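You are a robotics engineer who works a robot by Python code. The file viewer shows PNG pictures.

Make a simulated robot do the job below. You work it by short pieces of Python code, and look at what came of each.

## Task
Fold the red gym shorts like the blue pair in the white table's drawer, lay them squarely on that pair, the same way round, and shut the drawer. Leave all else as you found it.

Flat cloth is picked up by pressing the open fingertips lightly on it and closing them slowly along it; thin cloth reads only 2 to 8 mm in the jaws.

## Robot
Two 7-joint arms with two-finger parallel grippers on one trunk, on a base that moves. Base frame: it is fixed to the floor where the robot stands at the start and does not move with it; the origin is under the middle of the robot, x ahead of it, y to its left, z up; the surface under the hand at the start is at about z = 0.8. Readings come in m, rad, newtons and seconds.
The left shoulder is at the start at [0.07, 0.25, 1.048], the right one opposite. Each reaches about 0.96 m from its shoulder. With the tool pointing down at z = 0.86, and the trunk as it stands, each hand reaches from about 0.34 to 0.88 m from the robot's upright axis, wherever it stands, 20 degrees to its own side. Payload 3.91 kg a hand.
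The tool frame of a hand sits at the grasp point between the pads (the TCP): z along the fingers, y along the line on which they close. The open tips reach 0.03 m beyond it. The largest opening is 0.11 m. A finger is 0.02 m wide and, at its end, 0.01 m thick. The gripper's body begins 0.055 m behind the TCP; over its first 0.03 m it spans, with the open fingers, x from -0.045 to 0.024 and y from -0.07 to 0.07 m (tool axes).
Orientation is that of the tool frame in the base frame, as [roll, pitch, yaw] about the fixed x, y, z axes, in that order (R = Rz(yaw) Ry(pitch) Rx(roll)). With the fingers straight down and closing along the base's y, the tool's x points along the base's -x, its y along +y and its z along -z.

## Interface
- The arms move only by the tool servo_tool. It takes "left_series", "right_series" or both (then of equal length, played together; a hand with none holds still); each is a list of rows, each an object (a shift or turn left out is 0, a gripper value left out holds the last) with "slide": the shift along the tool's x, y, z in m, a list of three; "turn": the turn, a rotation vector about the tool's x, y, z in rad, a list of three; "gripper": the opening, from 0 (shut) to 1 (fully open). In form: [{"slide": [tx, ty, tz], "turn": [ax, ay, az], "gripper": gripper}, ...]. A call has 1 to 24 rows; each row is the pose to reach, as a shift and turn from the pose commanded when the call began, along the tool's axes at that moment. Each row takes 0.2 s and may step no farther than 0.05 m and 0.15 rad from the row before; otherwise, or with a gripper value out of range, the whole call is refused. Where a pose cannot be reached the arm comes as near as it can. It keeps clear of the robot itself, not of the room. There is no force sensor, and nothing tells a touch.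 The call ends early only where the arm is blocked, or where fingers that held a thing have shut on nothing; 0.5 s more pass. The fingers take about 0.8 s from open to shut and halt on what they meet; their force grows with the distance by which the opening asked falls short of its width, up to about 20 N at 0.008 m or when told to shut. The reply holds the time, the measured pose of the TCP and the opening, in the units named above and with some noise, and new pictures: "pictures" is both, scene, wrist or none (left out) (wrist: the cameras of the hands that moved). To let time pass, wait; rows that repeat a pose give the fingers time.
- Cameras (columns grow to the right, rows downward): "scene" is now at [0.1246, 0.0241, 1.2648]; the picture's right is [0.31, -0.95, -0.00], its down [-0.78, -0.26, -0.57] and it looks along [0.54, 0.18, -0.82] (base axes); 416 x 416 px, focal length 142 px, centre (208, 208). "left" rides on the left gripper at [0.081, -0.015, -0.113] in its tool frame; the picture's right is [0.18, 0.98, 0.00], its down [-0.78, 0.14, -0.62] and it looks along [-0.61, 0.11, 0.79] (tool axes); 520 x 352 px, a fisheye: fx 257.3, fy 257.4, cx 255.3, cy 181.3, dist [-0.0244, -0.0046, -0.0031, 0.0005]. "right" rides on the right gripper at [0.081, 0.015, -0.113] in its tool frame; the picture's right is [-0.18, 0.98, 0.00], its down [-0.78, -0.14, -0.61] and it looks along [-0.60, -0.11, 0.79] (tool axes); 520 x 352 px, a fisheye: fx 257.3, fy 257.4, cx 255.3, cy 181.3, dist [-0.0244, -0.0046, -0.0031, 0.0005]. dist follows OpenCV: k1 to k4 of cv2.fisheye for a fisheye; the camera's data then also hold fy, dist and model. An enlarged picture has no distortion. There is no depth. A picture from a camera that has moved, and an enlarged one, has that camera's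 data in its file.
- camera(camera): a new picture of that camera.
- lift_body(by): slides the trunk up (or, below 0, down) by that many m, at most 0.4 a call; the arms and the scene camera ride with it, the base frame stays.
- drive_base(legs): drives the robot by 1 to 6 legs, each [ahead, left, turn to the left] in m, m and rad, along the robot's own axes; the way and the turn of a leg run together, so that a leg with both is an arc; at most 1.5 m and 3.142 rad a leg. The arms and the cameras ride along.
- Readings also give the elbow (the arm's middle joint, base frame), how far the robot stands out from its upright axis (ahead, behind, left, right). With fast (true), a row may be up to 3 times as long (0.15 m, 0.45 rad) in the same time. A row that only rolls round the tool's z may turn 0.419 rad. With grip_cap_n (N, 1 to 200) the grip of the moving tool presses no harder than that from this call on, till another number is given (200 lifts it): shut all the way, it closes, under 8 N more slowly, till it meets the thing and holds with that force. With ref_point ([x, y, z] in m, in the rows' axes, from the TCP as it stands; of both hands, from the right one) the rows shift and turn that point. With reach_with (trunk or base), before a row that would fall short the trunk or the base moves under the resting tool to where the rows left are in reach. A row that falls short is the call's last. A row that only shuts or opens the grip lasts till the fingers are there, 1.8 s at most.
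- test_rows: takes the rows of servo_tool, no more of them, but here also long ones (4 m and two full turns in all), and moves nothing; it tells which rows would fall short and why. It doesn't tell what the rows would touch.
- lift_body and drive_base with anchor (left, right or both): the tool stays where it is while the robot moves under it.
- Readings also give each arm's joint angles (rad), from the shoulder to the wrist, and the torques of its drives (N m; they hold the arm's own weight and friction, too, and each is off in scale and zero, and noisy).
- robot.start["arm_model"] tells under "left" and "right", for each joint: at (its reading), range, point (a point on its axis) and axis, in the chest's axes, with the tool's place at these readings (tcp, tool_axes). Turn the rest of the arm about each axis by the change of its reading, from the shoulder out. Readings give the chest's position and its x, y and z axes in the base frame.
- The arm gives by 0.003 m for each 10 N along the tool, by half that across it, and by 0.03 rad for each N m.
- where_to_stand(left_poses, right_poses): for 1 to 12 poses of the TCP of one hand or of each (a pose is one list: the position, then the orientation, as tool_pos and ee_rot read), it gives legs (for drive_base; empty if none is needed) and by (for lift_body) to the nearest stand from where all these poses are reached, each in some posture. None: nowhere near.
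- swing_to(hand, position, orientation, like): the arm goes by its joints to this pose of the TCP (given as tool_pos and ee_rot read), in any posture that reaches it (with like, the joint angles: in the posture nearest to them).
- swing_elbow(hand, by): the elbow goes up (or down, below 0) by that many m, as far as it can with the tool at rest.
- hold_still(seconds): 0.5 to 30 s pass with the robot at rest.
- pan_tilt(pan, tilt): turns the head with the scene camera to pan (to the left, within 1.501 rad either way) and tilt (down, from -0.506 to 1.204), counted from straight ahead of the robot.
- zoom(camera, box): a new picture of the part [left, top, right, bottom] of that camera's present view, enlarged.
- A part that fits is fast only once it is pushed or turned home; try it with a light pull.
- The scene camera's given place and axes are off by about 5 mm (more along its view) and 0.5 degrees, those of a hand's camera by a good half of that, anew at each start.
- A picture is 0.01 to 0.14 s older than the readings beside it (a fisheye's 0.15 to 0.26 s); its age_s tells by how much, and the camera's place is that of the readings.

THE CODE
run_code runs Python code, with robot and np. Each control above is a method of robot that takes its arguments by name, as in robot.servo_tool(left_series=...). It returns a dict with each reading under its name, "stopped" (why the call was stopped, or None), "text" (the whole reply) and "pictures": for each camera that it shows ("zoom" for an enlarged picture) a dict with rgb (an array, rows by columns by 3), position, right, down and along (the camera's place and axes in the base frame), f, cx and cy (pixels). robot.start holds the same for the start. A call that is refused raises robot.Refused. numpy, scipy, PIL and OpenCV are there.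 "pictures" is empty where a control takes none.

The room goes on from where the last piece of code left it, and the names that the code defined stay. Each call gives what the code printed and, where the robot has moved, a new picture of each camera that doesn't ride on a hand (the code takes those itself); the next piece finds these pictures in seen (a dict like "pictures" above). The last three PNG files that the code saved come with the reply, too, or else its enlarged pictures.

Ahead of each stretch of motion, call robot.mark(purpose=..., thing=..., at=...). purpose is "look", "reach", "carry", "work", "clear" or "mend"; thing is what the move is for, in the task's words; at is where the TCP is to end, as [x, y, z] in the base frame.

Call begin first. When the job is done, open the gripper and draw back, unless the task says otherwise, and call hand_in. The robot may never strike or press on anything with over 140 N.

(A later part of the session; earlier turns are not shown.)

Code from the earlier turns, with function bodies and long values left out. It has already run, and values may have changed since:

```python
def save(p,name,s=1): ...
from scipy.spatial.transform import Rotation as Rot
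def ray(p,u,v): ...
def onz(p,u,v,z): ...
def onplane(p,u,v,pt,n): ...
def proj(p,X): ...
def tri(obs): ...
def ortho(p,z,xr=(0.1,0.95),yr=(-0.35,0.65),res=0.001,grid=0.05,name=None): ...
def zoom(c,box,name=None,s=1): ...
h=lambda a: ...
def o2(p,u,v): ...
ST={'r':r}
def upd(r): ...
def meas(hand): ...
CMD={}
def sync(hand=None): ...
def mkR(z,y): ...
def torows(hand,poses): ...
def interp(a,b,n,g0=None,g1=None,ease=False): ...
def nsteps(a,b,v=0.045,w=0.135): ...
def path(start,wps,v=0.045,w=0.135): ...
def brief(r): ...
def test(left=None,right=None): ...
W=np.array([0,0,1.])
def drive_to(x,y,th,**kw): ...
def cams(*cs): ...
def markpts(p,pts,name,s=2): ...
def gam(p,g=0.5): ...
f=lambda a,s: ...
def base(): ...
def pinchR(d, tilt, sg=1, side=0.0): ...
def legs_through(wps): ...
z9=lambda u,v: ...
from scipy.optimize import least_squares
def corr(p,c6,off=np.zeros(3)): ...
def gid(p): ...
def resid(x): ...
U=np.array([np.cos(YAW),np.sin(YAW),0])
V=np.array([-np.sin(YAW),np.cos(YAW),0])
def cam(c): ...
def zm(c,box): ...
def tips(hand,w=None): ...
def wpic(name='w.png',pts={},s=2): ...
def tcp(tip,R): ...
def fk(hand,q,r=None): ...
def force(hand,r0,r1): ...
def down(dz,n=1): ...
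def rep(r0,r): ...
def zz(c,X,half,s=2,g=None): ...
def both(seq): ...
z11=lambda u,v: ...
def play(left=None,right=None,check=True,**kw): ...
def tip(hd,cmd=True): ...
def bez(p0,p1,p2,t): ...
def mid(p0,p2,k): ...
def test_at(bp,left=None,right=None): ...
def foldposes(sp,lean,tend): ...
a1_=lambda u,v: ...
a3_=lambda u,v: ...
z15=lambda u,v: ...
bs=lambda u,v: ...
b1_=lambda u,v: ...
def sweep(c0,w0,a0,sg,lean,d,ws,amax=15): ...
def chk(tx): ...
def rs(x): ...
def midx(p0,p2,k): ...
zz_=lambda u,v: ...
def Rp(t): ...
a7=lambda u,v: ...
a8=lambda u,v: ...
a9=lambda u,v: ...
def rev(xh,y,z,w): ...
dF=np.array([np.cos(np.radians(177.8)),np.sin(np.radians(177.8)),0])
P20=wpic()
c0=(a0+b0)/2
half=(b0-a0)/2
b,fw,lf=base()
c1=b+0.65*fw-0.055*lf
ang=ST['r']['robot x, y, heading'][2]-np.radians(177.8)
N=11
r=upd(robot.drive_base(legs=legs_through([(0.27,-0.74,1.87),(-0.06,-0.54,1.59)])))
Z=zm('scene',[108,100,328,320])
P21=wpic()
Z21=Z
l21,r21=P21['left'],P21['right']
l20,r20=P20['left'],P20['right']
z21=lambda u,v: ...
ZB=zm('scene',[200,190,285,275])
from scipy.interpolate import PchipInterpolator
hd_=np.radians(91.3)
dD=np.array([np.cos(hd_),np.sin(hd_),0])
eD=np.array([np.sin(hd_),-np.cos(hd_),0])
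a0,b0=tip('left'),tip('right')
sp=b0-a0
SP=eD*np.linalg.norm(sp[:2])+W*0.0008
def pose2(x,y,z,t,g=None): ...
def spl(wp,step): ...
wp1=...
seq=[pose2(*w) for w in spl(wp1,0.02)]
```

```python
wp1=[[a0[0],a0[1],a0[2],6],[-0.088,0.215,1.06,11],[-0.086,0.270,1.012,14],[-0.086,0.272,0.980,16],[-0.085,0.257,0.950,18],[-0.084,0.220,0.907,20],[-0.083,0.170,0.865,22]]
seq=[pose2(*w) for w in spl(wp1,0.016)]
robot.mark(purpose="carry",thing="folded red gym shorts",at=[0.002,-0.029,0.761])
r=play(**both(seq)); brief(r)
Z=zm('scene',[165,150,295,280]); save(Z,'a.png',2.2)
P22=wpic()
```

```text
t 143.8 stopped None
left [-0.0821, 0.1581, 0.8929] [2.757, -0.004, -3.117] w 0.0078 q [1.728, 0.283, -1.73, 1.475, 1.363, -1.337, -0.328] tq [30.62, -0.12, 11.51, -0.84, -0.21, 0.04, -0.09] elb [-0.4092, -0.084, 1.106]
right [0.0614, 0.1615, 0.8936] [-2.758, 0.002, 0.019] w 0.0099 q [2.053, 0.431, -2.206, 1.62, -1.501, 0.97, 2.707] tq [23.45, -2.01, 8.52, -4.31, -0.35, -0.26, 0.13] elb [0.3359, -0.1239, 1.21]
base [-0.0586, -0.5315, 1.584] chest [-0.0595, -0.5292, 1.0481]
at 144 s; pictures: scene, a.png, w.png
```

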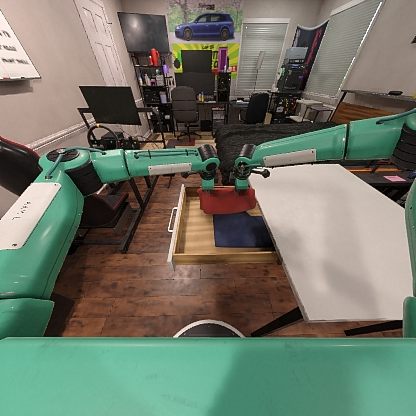

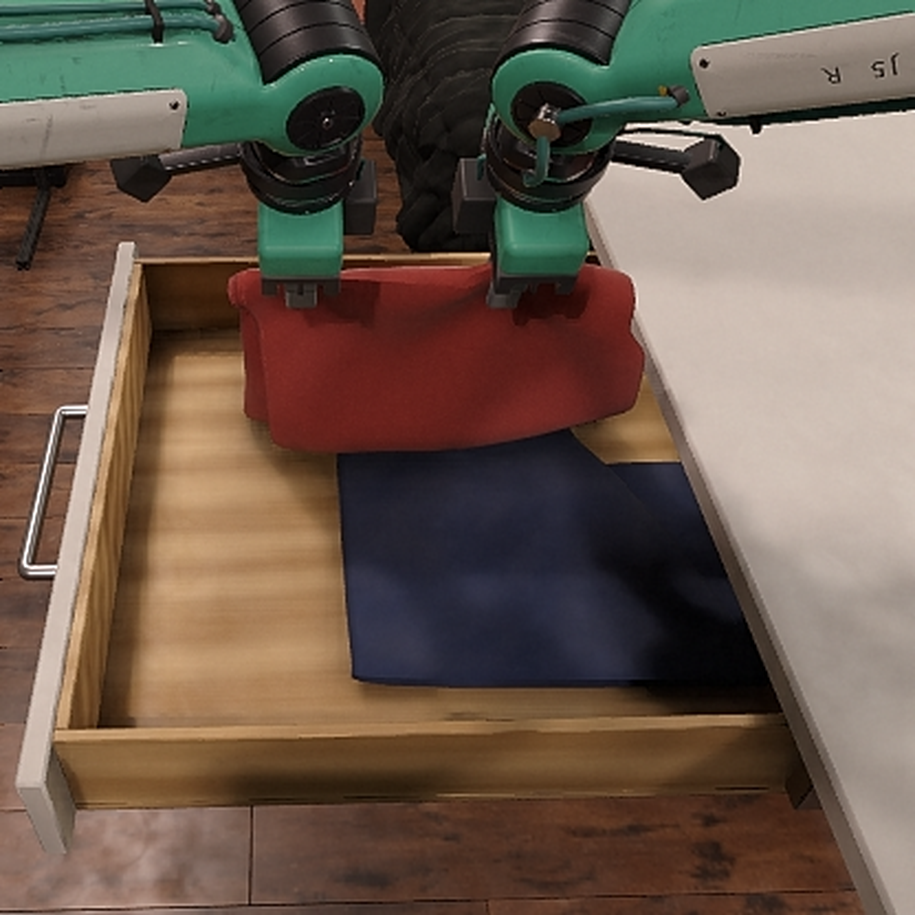

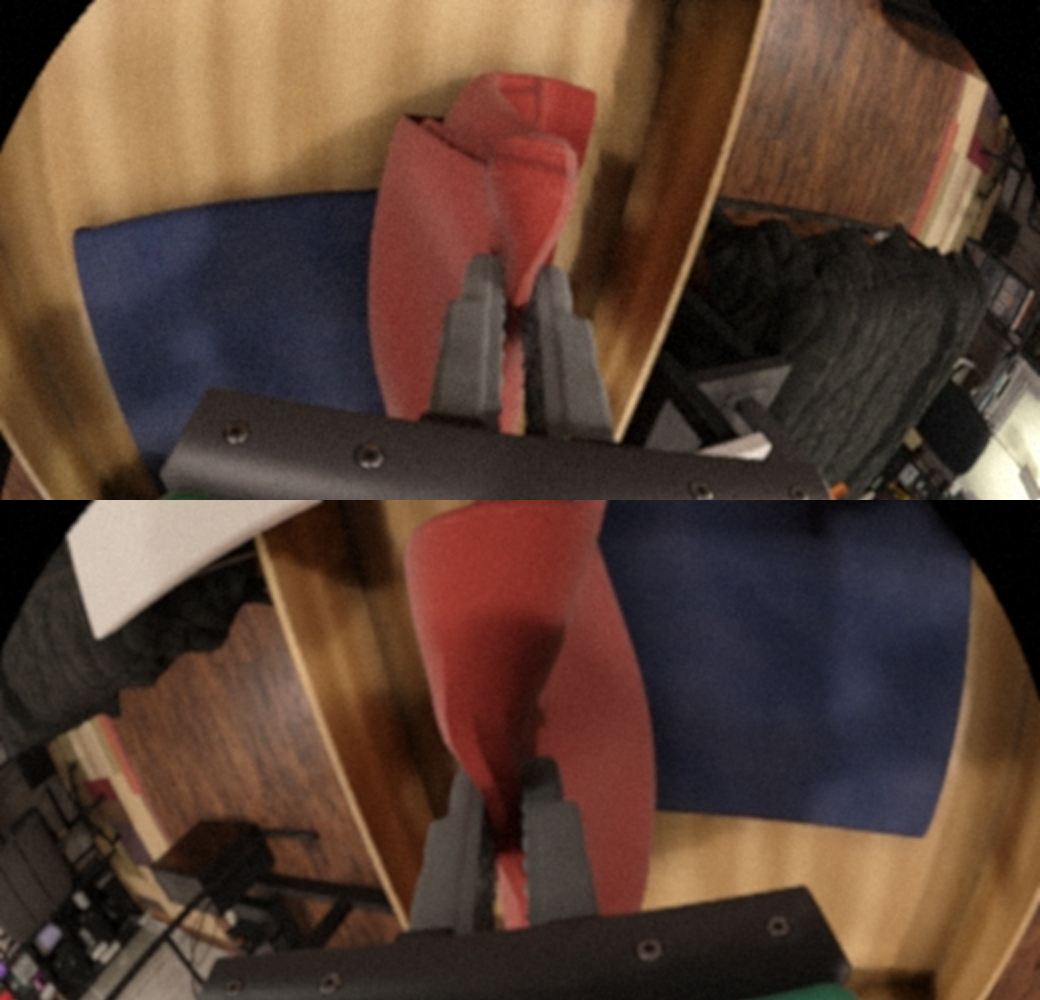

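```python
wp2=[[-0.083,0.170,0.865,22],[-0.080,0.115,0.826,24],[-0.077,0.065,0.785,25],[-0.072,0.036,0.755,25],[-0.064,0.024,0.738,24]]
seq=[pose2(*w) for w in spl(wp2,0.016)]
r=play(**both(seq)); brief(r)
Z=zm('scene',[165,160,295,290]); save(Z,'a.png',2.2)
P23=wpic()
```

```text
t 146.9 stopped None
left [-0.0628, 0.0112, 0.7653] [2.718, -0.002, -3.117] w 0.0078 q [1.59, 0.295, -1.881, 1.899, 1.045, -1.325, 0.169] tq [26.45, 0.23, 10.83, 0.81, -0.31, -0.14, -0.07] elb [-0.4149, -0.082, 1.0501]
right [0.0807, 0.0149, 0.7661] [-2.721, 0.004, 0.023] w 0.0099 q [1.386, 0.74, -1.663, 2.091, -2.222, 1.375, 3.004] tq [19.23, 0.55, 8.31, 2.19, -0.13, 0.18, 0.12] elb [0.439, -0.1529, 0.9899]
base [-0.0586, -0.5315, 1.584] chest [-0.0589, -0.5297, 1.0483]
at 147 s; pictures: scene, a.png, w.png
```

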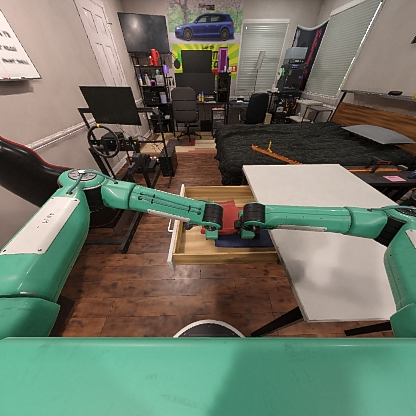

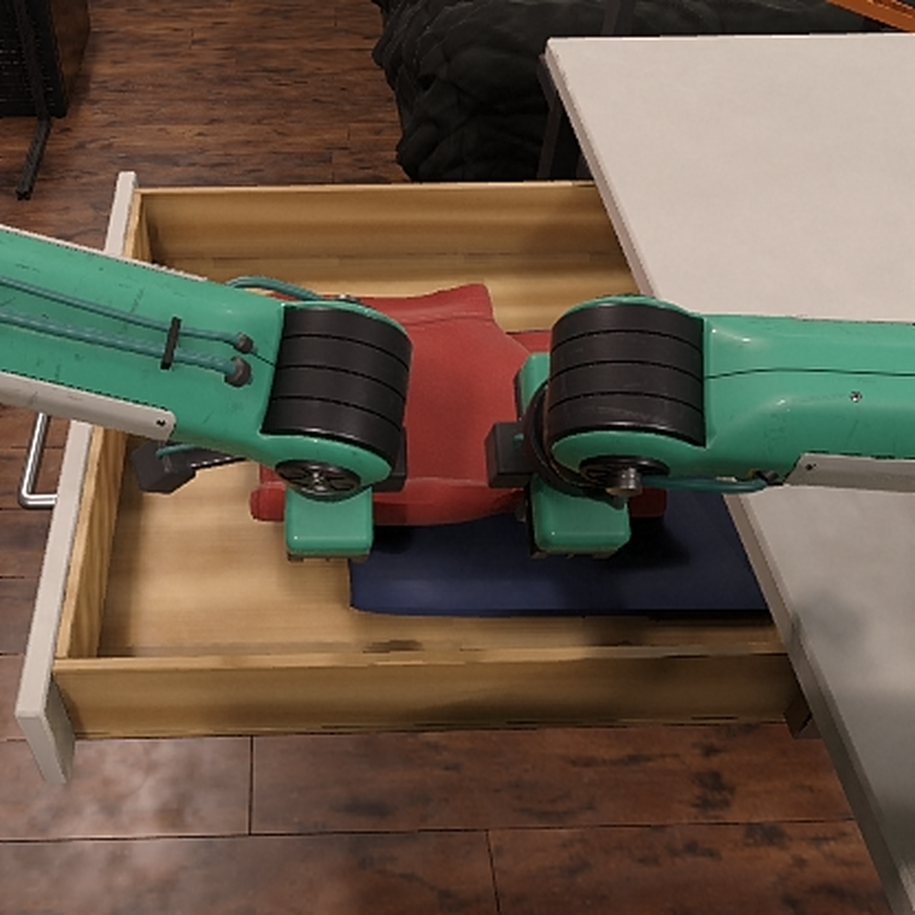

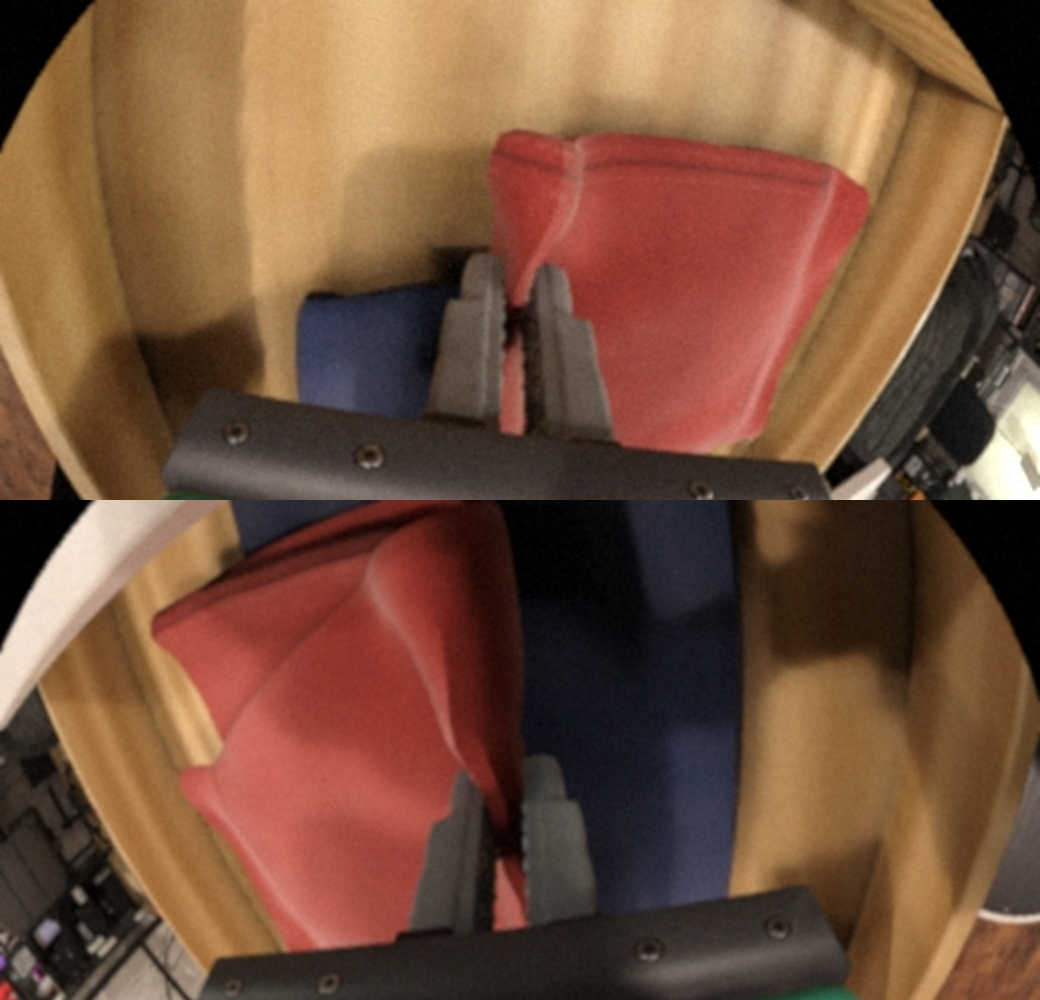

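```python
l23,r23=P23['left'],P23['right']; z23=lambda u,v:(Z,f(u,2.2),f(v,2.2))
print('waist side',tri([z23(484,284),o2(r23,181,775-500)]))
print('waist centre',onz(l23,h(868),h(192),0.705),onz(l23,h(868),h(192),0.715))
print('hem outer',onz(r23,h(153),h(128),0.70),onz(r23,h(153),h(128),0.71))
print('fold near',tri([z23(252,505),o2(l23,505,135)]),'fold far',onz(*z23(666,505),0.735))
print('blue corner',onz(l23,h(303),h(297),0.711),onz(*z23(352,606),0.711))
def ik(hand,pose,q0,fix={}):
    free=[i for i in range(7) if i not in fix]
    def full(x):
        q=np.array(q0,float); q[free]=x
        for i,v in fix.items(): q[i]=v
        return q
    def rs(x):
        tp,TR,_,_=fk(hand,full(x)); return np.r_[tp-pose[0],0.3*(Rot.from_matrix(TR)*pose[1].inv()).as_rotvec(),1e-4*(x-np.array(q0)[free])]
    s=least_squares(rs,np.array(q0)[free]); q=full(s.x); return q,fk(hand,q)[2],np.linalg.norm(s.fun[:6])
q0=ST['r']['right_joint angles']
for w in [(-0.064,0.024,0.738,24),(-0.03,0.005,0.735,22),(0.005,-0.018,0.733,22),(0.005,-0.018,0.733,15),(0.012,-0.018,0.733,18)]:
    P_=pose2(*w); q,pts,e=ik('right',(tcp(P_[2],P_[3]),P_[3]),q0,{6:3.0}); print(w,q.round(2),'elbow',pts[3].round(3),'wrist',pts[5].round(3),round(e,4))
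```

```text
waist side (array([0.07568446, 0.25349869, 0.73570296]), array([0.0002, 0.0002]))
waist centre [-0.11272503  0.29961311  0.705     ] [-0.11426229  0.27728255  0.715     ]
hem outer [0.16813188 0.28576182 0.7       ] [0.16776366 0.26559903 0.71      ]
fold near (array([-0.10839428,  0.0069987 ,  0.74894703]), array([0.0031, 0.0031])) fold far [0.17323511 0.02468789 0.735     ]
blue corner [-0.04423626 -0.04093423  0.711     ] [-0.04028263 -0.04145929  0.711     ]
(-0.064, 0.024, 0.738, 24) [ 1.39  0.73 -1.67  2.08 -2.21  1.37  3.  ] elbow [ 0.438 -0.15   0.99 ] wrist [ 0.082 -0.062  0.94 ] 0.0
(-0.03, 0.005, 0.735, 22) [ 1.48  0.82 -1.79  2.14 -2.16  1.3   3.  ] elbow [ 0.465 -0.169  1.018] wrist [ 0.116 -0.074  0.94 ] 0.0
(0.005, -0.018, 0.733, 22) [ 1.54  0.92 -1.88  2.22 -2.18  1.25  3.  ] elbow [ 0.494 -0.198  1.033] wrist [ 0.151 -0.097  0.938] 0.0
(0.005, -0.018, 0.733, 15) [ 1.84  0.81 -2.2   2.15 -1.94  1.06  3.  ] elbow [ 0.465 -0.174  1.112] wrist [ 0.15  -0.072  0.946] 0.0
(0.012, -0.018, 0.733, 18) [ 1.74  0.88 -2.09  2.18 -2.05  1.12  3.  ] elbow [ 0.484 -0.188  1.083] wrist [ 0.157 -0.083  0.943] 0.0
at 147 s; pictures: none, as the robot has not moved
```

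```python
print('hem line',onz(*z23(520,332),0.705),onz(*z23(520,332),0.715))
wp3=[[-0.064,0.024,0.738,24],[-0.03,0.007,0.735,23],[0.002,-0.014,0.735,21]]
seq=[pose2(*w) for w in spl(wp3,0.009)]
r=play(**both(seq)); brief(r)
Z=zm('scene',[185,170,295,280]); save(Z,'a.png',2.2)
P24=wpic()
```

```text
hem line [0.10698187 0.2275424  0.705     ] [0.10404959 0.21683892 0.715     ]
t 149.2 stopped None
left [0.0035, -0.0248, 0.7634] [2.772, -0.006, -3.117] w 0.0078 q [1.553, 0.136, -1.836, 1.841, 1.107, -1.395, 0.236] tq [24.98, -0.08, 10.47, 1.48, -0.27, -0.03, -0.02] elb [-0.353, -0.07, 1.0369]
right [0.1467, -0.0211, 0.7632] [-2.772, 0.002, 0.026] w 0.0099 q [1.381, 0.937, -1.677, 2.206, -2.185, 1.335, 2.922] tq [16.37, 1.09, 7.73, 2.76, -0.1, 0.39, 0.17] elb [0.496, -0.207, 0.999]
base [-0.0586, -0.5315, 1.584] chest [-0.0584, -0.5303, 1.0488]
at 149 s; pictures: scene, a.png, w.png
```

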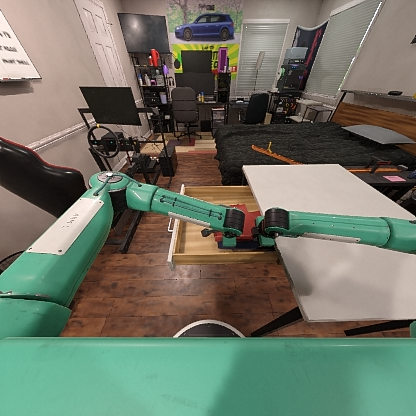

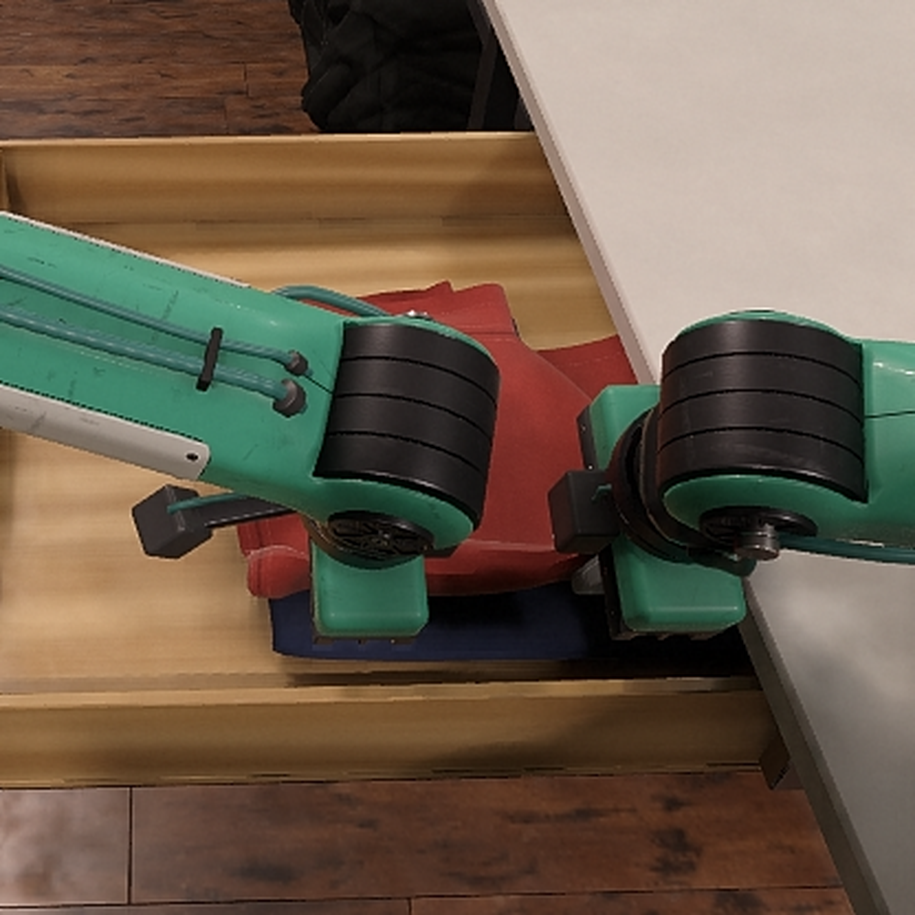

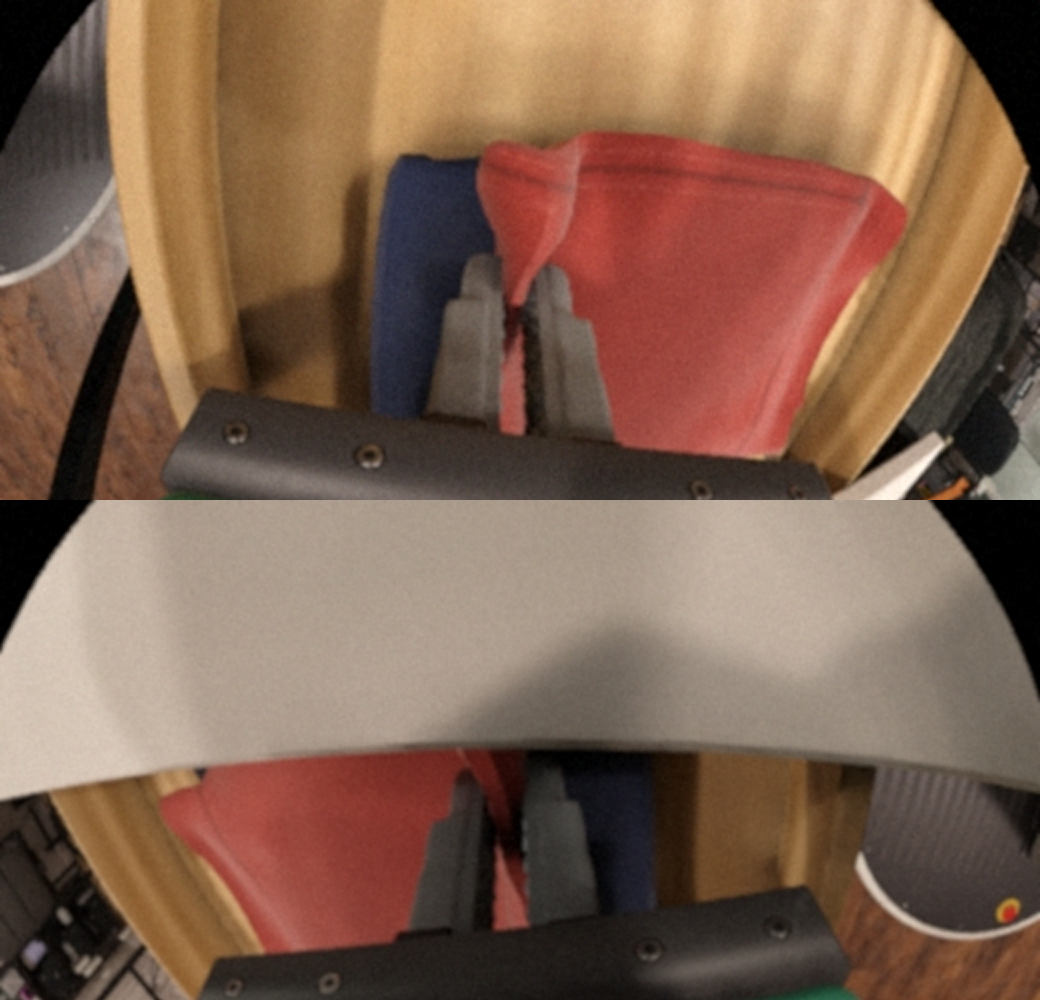

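```python
l24,r24=P24['left'],P24['right']; Z24=Z; z24=lambda u,v:(Z24,f(u,2.2),f(v,2.2))
print('waist side top',tri([z24(500,286),o2(r24,162,797-500)]))
print('waist side other',onz(*z24(449,281),0.725))
for z in (0.705,0.715,0.725): print(z,'waist centre',onz(l24,h(907),h(213),z).round(3),'seam centre',onz(l24,h(874),h(181),z).round(3),'mid edge',onz(l24,h(720),h(148),z).round(3),onz(l24,h(600),h(133),z).round(3))
print('fold near',tri([z24(248,580),o2(l24,490,145)]))
print('hem line',onz(*z24(545,350),0.715),onz(*z24(615,336),0.715))
print('blue corner',onz(l24,h(400),h(158),0.711),onz(*z24(273,650),0.711))
A5=zm('left',[230,40,470,280]); save(A5,'a.png',1.8)
A6=zm('right',[60,100,240,280]); save(A6,'b.png',1.6)
Zs=zm('scene',[190,195,270,275]); save(gam(Zs,0.7),'c.png',2.2)
```

```text
waist side top (array([0.13684639, 0.21542256, 0.7395491 ]), array([0.0004, 0.0004]))
waist side other [0.10655094 0.23605532 0.725     ]
0.705 waist centre [-0.047  0.303  0.705] seam centre [-0.058  0.228  0.705] mid edge [-0.045  0.083  0.705] [-0.04   0.021  0.705]
0.715 waist centre [-0.048  0.278  0.715] seam centre [-0.058  0.209  0.715] mid edge [-0.047  0.072  0.715] [-0.042  0.015  0.715]
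0.725 waist centre [-0.05   0.254  0.725] seam centre [-0.059  0.189  0.725] mid edge [-0.048  0.062  0.725] [-0.044  0.008  0.725]
fold near (array([-0.04286496, -0.03952646,  0.75792555]), array([0.0012, 0.0012]))
hem line [0.16493104 0.17748845 0.715     ] [0.21574275 0.19173287 0.715     ]
blue corner [-0.02615265 -0.05034212  0.711     ] [-0.02725117 -0.05160853  0.711     ]
at 149 s; pictures: a.png, b.png, c.png
```

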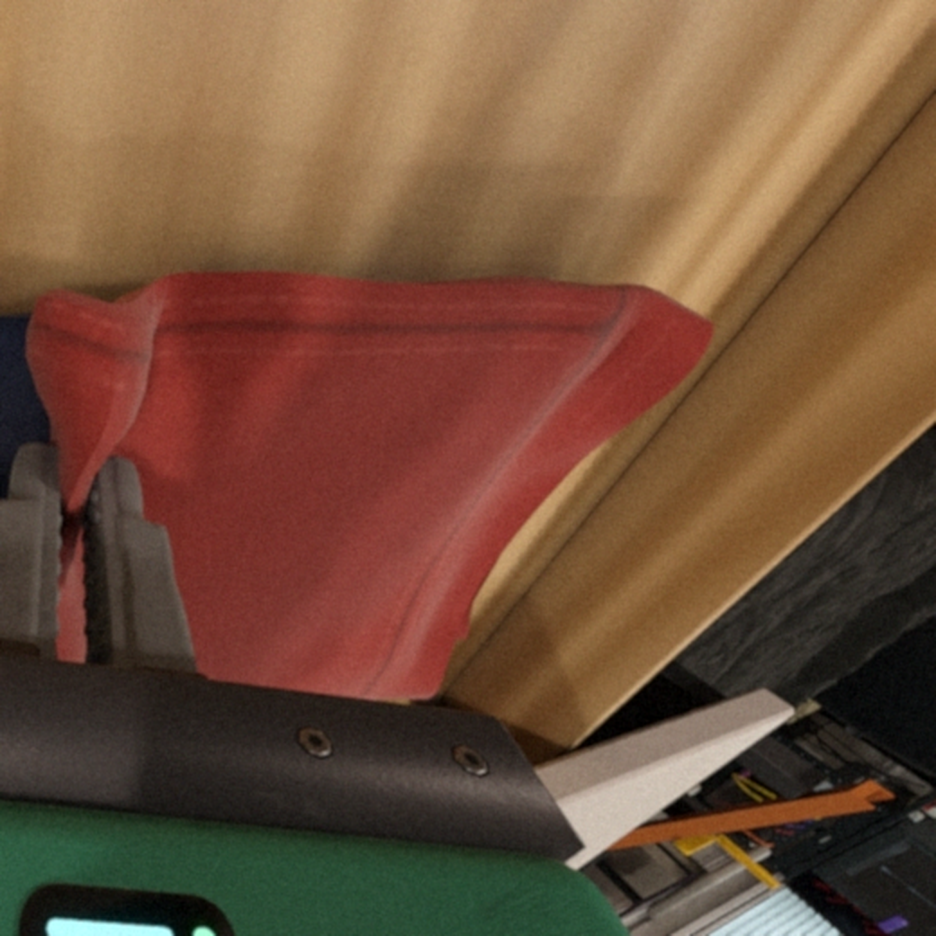

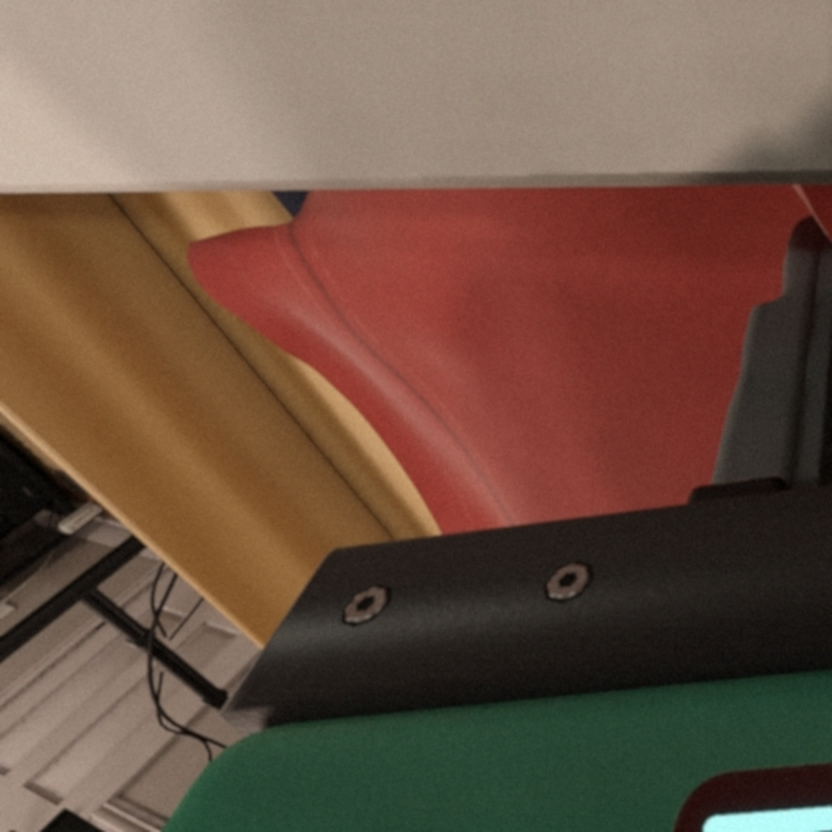

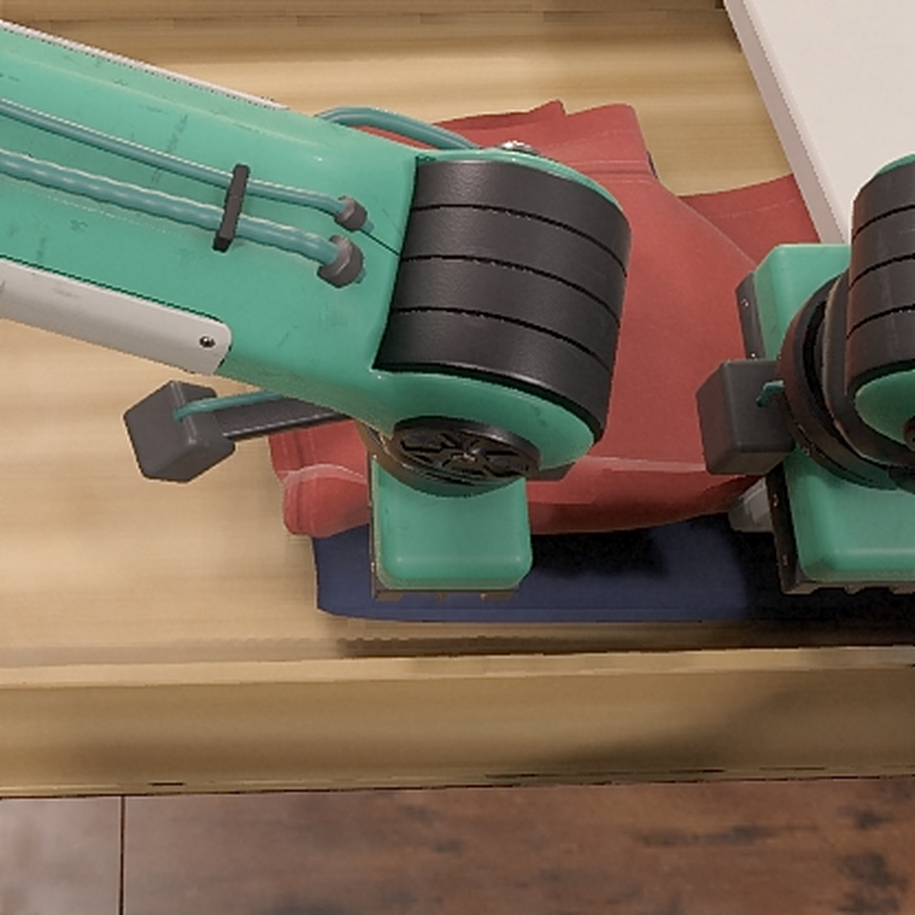

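```python
def pose3(x,y,zl,zr,t,g=None):
    a=np.array([x,y,zl]); b_=a+SP; b_[2]=zr; return (a,pinchR(dD,t,1,0),b_,pinchR(dD,t,-1,0),g)
seq=[pose3(0.002,-0.014,0.742,0.741,21),pose3(0.007,-0.016,0.743,0.741,21),pose3(0.013,-0.019,0.743,0.741,21),pose3(0.018,-0.022,0.743,0.741,21)]
robot.mark(purpose="carry",thing="folded red gym shorts",at=list(map(float,tcp(seq[-1][0],seq[-1][1]))))
r=play(**both(seq)); brief(r)
for hd in ('left','right'): print(hd,(meas(hd)[0]-CMD[hd][0]).round(4))
Zs=zm('scene',[190,195,270,275]); save(gam(Zs,0.7),'c.png',2.2)
P25=wpic()
```

```text
t 150.5 stopped None
left [0.0192, -0.0329, 0.7713] [2.772, -0.004, -3.117] w 0.0078 q [1.557, 0.099, -1.819, 1.833, 1.121, -1.419, 0.253] tq [25.79, 0.31, 10.56, 1.12, -0.29, -0.04, -0.08] elb [-0.3379, -0.0688, 1.039]
right [0.1632, -0.0297, 0.7688] [-2.772, 0.002, 0.028] w 0.0099 q [1.381, 0.993, -1.669, 2.239, -2.178, 1.332, 2.897] tq [15.62, 1.37, 7.08, 2.79, -0.26, 0.37, 0.17] elb [0.5091, -0.2241, 1.003]
base [-0.0586, -0.5315, 1.584] chest [-0.0583, -0.5302, 1.0487]
left [ 0.001  -0.0002  0.0003]
right [ 0.0012 -0.0002 -0.0002]
at 151 s; pictures: scene, c.png, w.png
```

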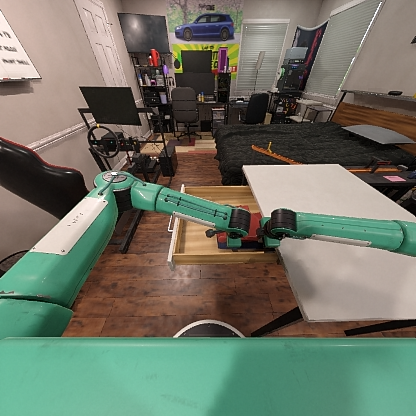

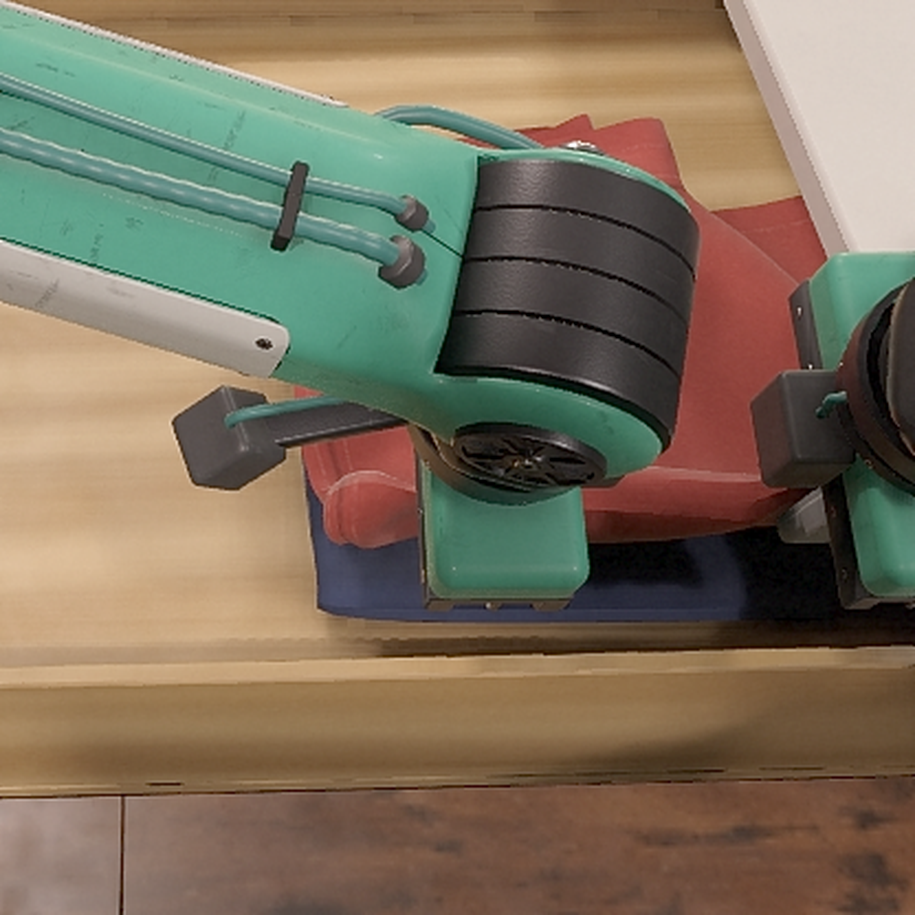

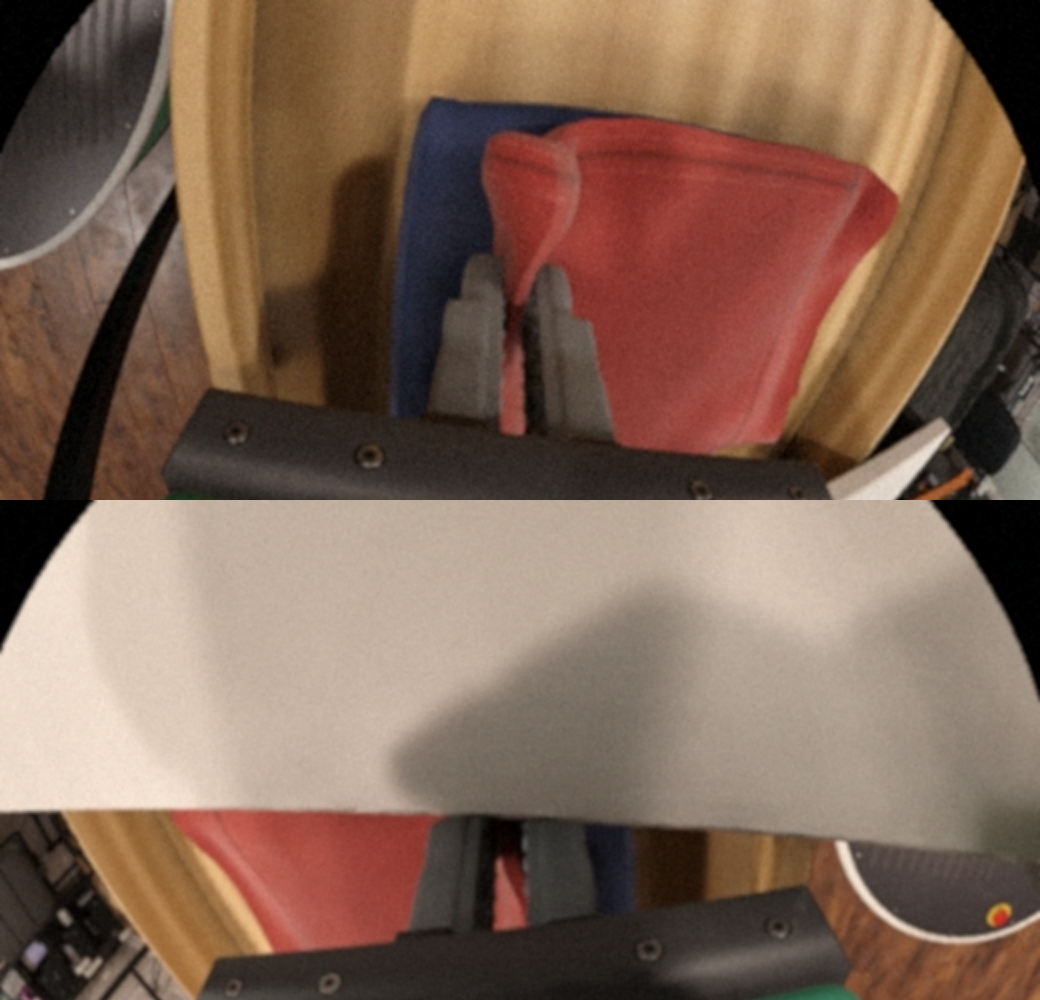

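```python
s1=[pose3(0.018,-0.022,0.738,0.738,21)]
s2=[pose3(0.018,-0.027,0.739,0.739,21,0.18),pose3(0.018,-0.032,0.740,0.740,21,0.27),pose3(0.018,-0.037,0.742,0.742,21,0.35),
    pose3(0.018,-0.040,0.750,0.750,20,0.35),pose3(0.017,-0.046,0.765,0.765,19,0.35),pose3(0.014,-0.054,0.79,0.79,17,0.35),pose3(0.008,-0.06,0.825,0.825,15,0.35),pose3(0.0,-0.06,0.86,0.86,12,0.35)]
r=play(**both(s1))
robot.mark(purpose="clear",thing="folded red gym shorts",at=list(map(float,tcp(s2[-1][0],s2[-1][1]))))
r=play(**both(s2)); brief(r)
Zs=zm('scene',[195,190,285,280]); save(gam(Zs,0.7),'c.png',2.2)
P26=wpic()
```

```text
t 154.0 stopped None
left [0.001, -0.0667, 0.8894] [2.93, 0.002, -3.118] w 0.0383 q [1.702, 0.176, -1.614, 1.92, 1.471, -1.543, 0.183] tq [25.46, 1.56, 11.24, 0.11, -0.02, -0.11, 0.02] elb [-0.3681, -0.075, 1.0991]
right [0.1444, -0.0638, 0.8886] [-2.93, 0.004, 0.022] w 0.038 q [1.607, 0.958, -1.52, 2.286, -1.709, 1.562, 2.892] tq [16.51, -0.78, 7.73, -0.29, -0.31, -0.15, 0.26] elb [0.5011, -0.2091, 1.0579]
base [-0.0586, -0.5315, 1.584] chest [-0.0583, -0.5301, 1.0472]
at 154 s; pictures: scene, c.png, w.png
```

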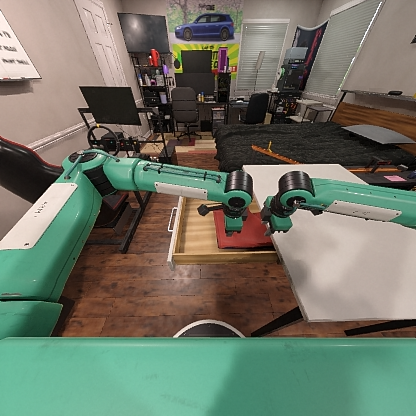

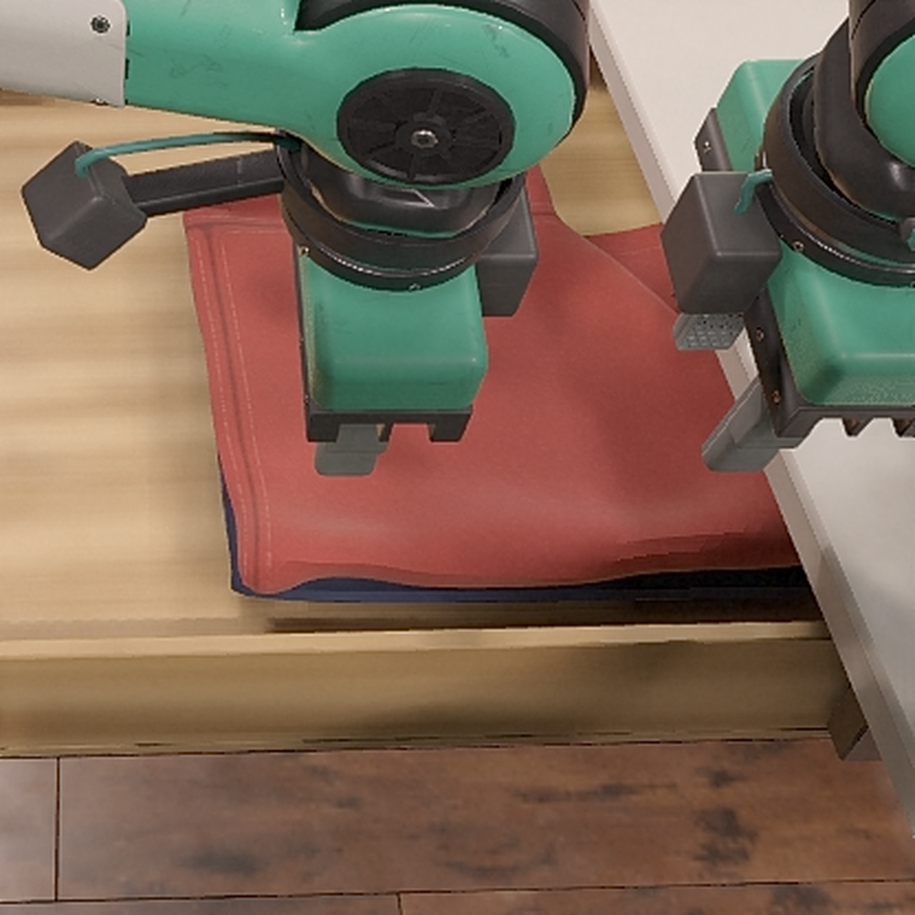

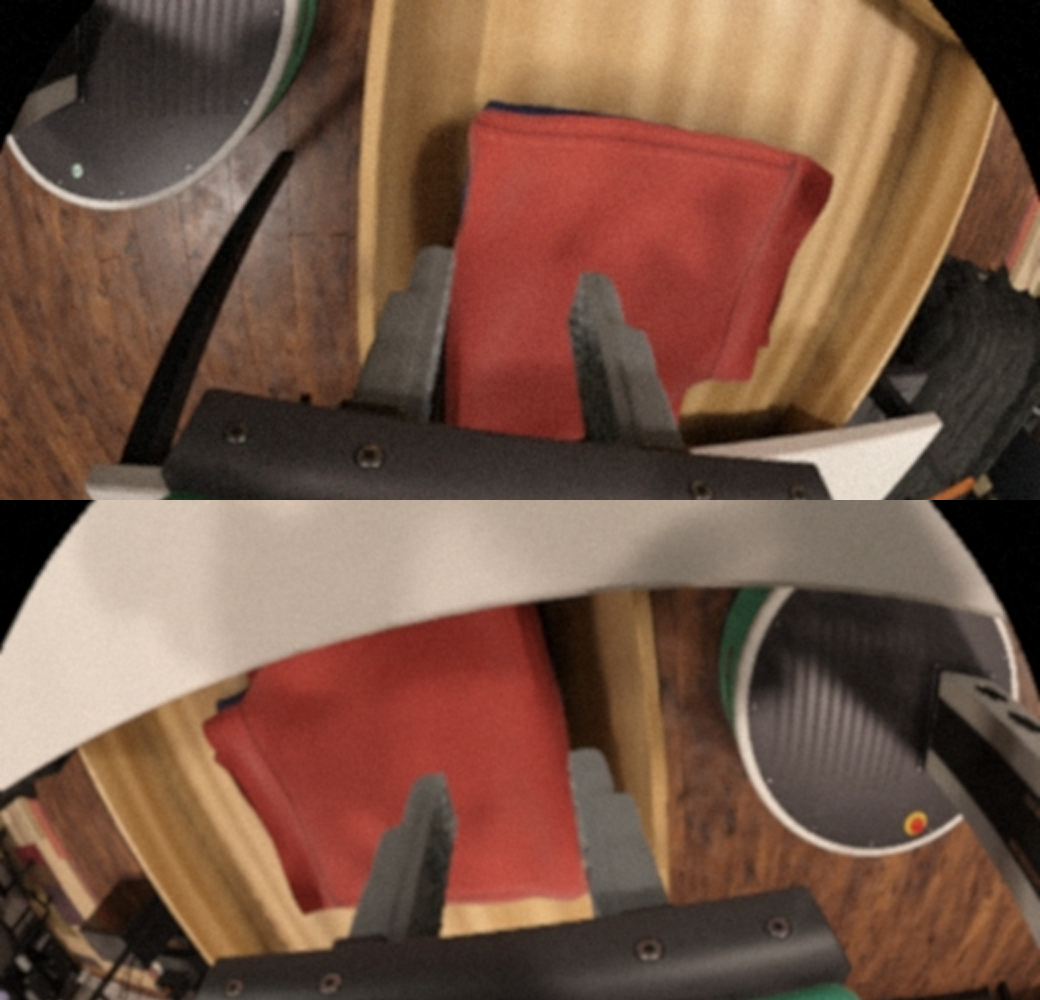

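```python
def pushR(a):
    a=np.radians(a); return mkR(U*np.sin(a)-W*np.cos(a),V)
Rv=pushR(38); tv=np.array([-0.215,0.03,0.875])
Rr_=pinchR(dD,0,-1,0); tr_=np.array([0.25,-0.02,0.96])
rl=interp(CMD['left'],(tcp(tv,Rv),Rv),9,0.35,0.04,ease=True); rr=interp(CMD['right'],(tcp(tr_,Rr_),Rr_),9,0.35,1.0,ease=True)
robot.mark(purpose="reach",thing="drawer front",at=[-0.275,0.105,0.773])
r=play(left=rl,right=rr); brief(r)
Z27=zm('scene',[198,190,288,280]); save(gam(Z27,0.7),'a.png',2.3)
l27=cam('left'); 
A10=zz('left',[0.12,0.09,0.73],70); save(gam(A10,0.6),'b.png',1.9)
ortho(gam(Z27,0.7),0.728,xr=(-0.15,0.35),yr=(-0.15,0.35),res=0.0006,name='c.png');
```

```text
t 157.0 stopped None
left [-0.2324, 0.0281, 0.8984] [3.141, 0.661, -3.098] w 0.0046 q [1.41, 0.939, -1.351, 1.873, 1.908, -1.152, -0.689] tq [23.18, 1.67, 11.24, 1.72, 0.37, 0.55, 0.0] elb [-0.626, -0.2239, 1.0102]
right [0.251, -0.0212, 0.9891] [-3.136, 0.001, 0.026] w 0.1099 q [1.756, 1.079, -1.424, 1.974, -1.37, 1.812, 2.487] tq [15.8, -3.04, 8.96, -1.31, -0.01, 0.04, 0.02] elb [0.529, -0.252, 1.0872]
base [-0.0586, -0.5315, 1.584] chest [-0.0595, -0.5305, 1.0459]
at 157 s; pictures: scene, a.png, b.png, c.png
```

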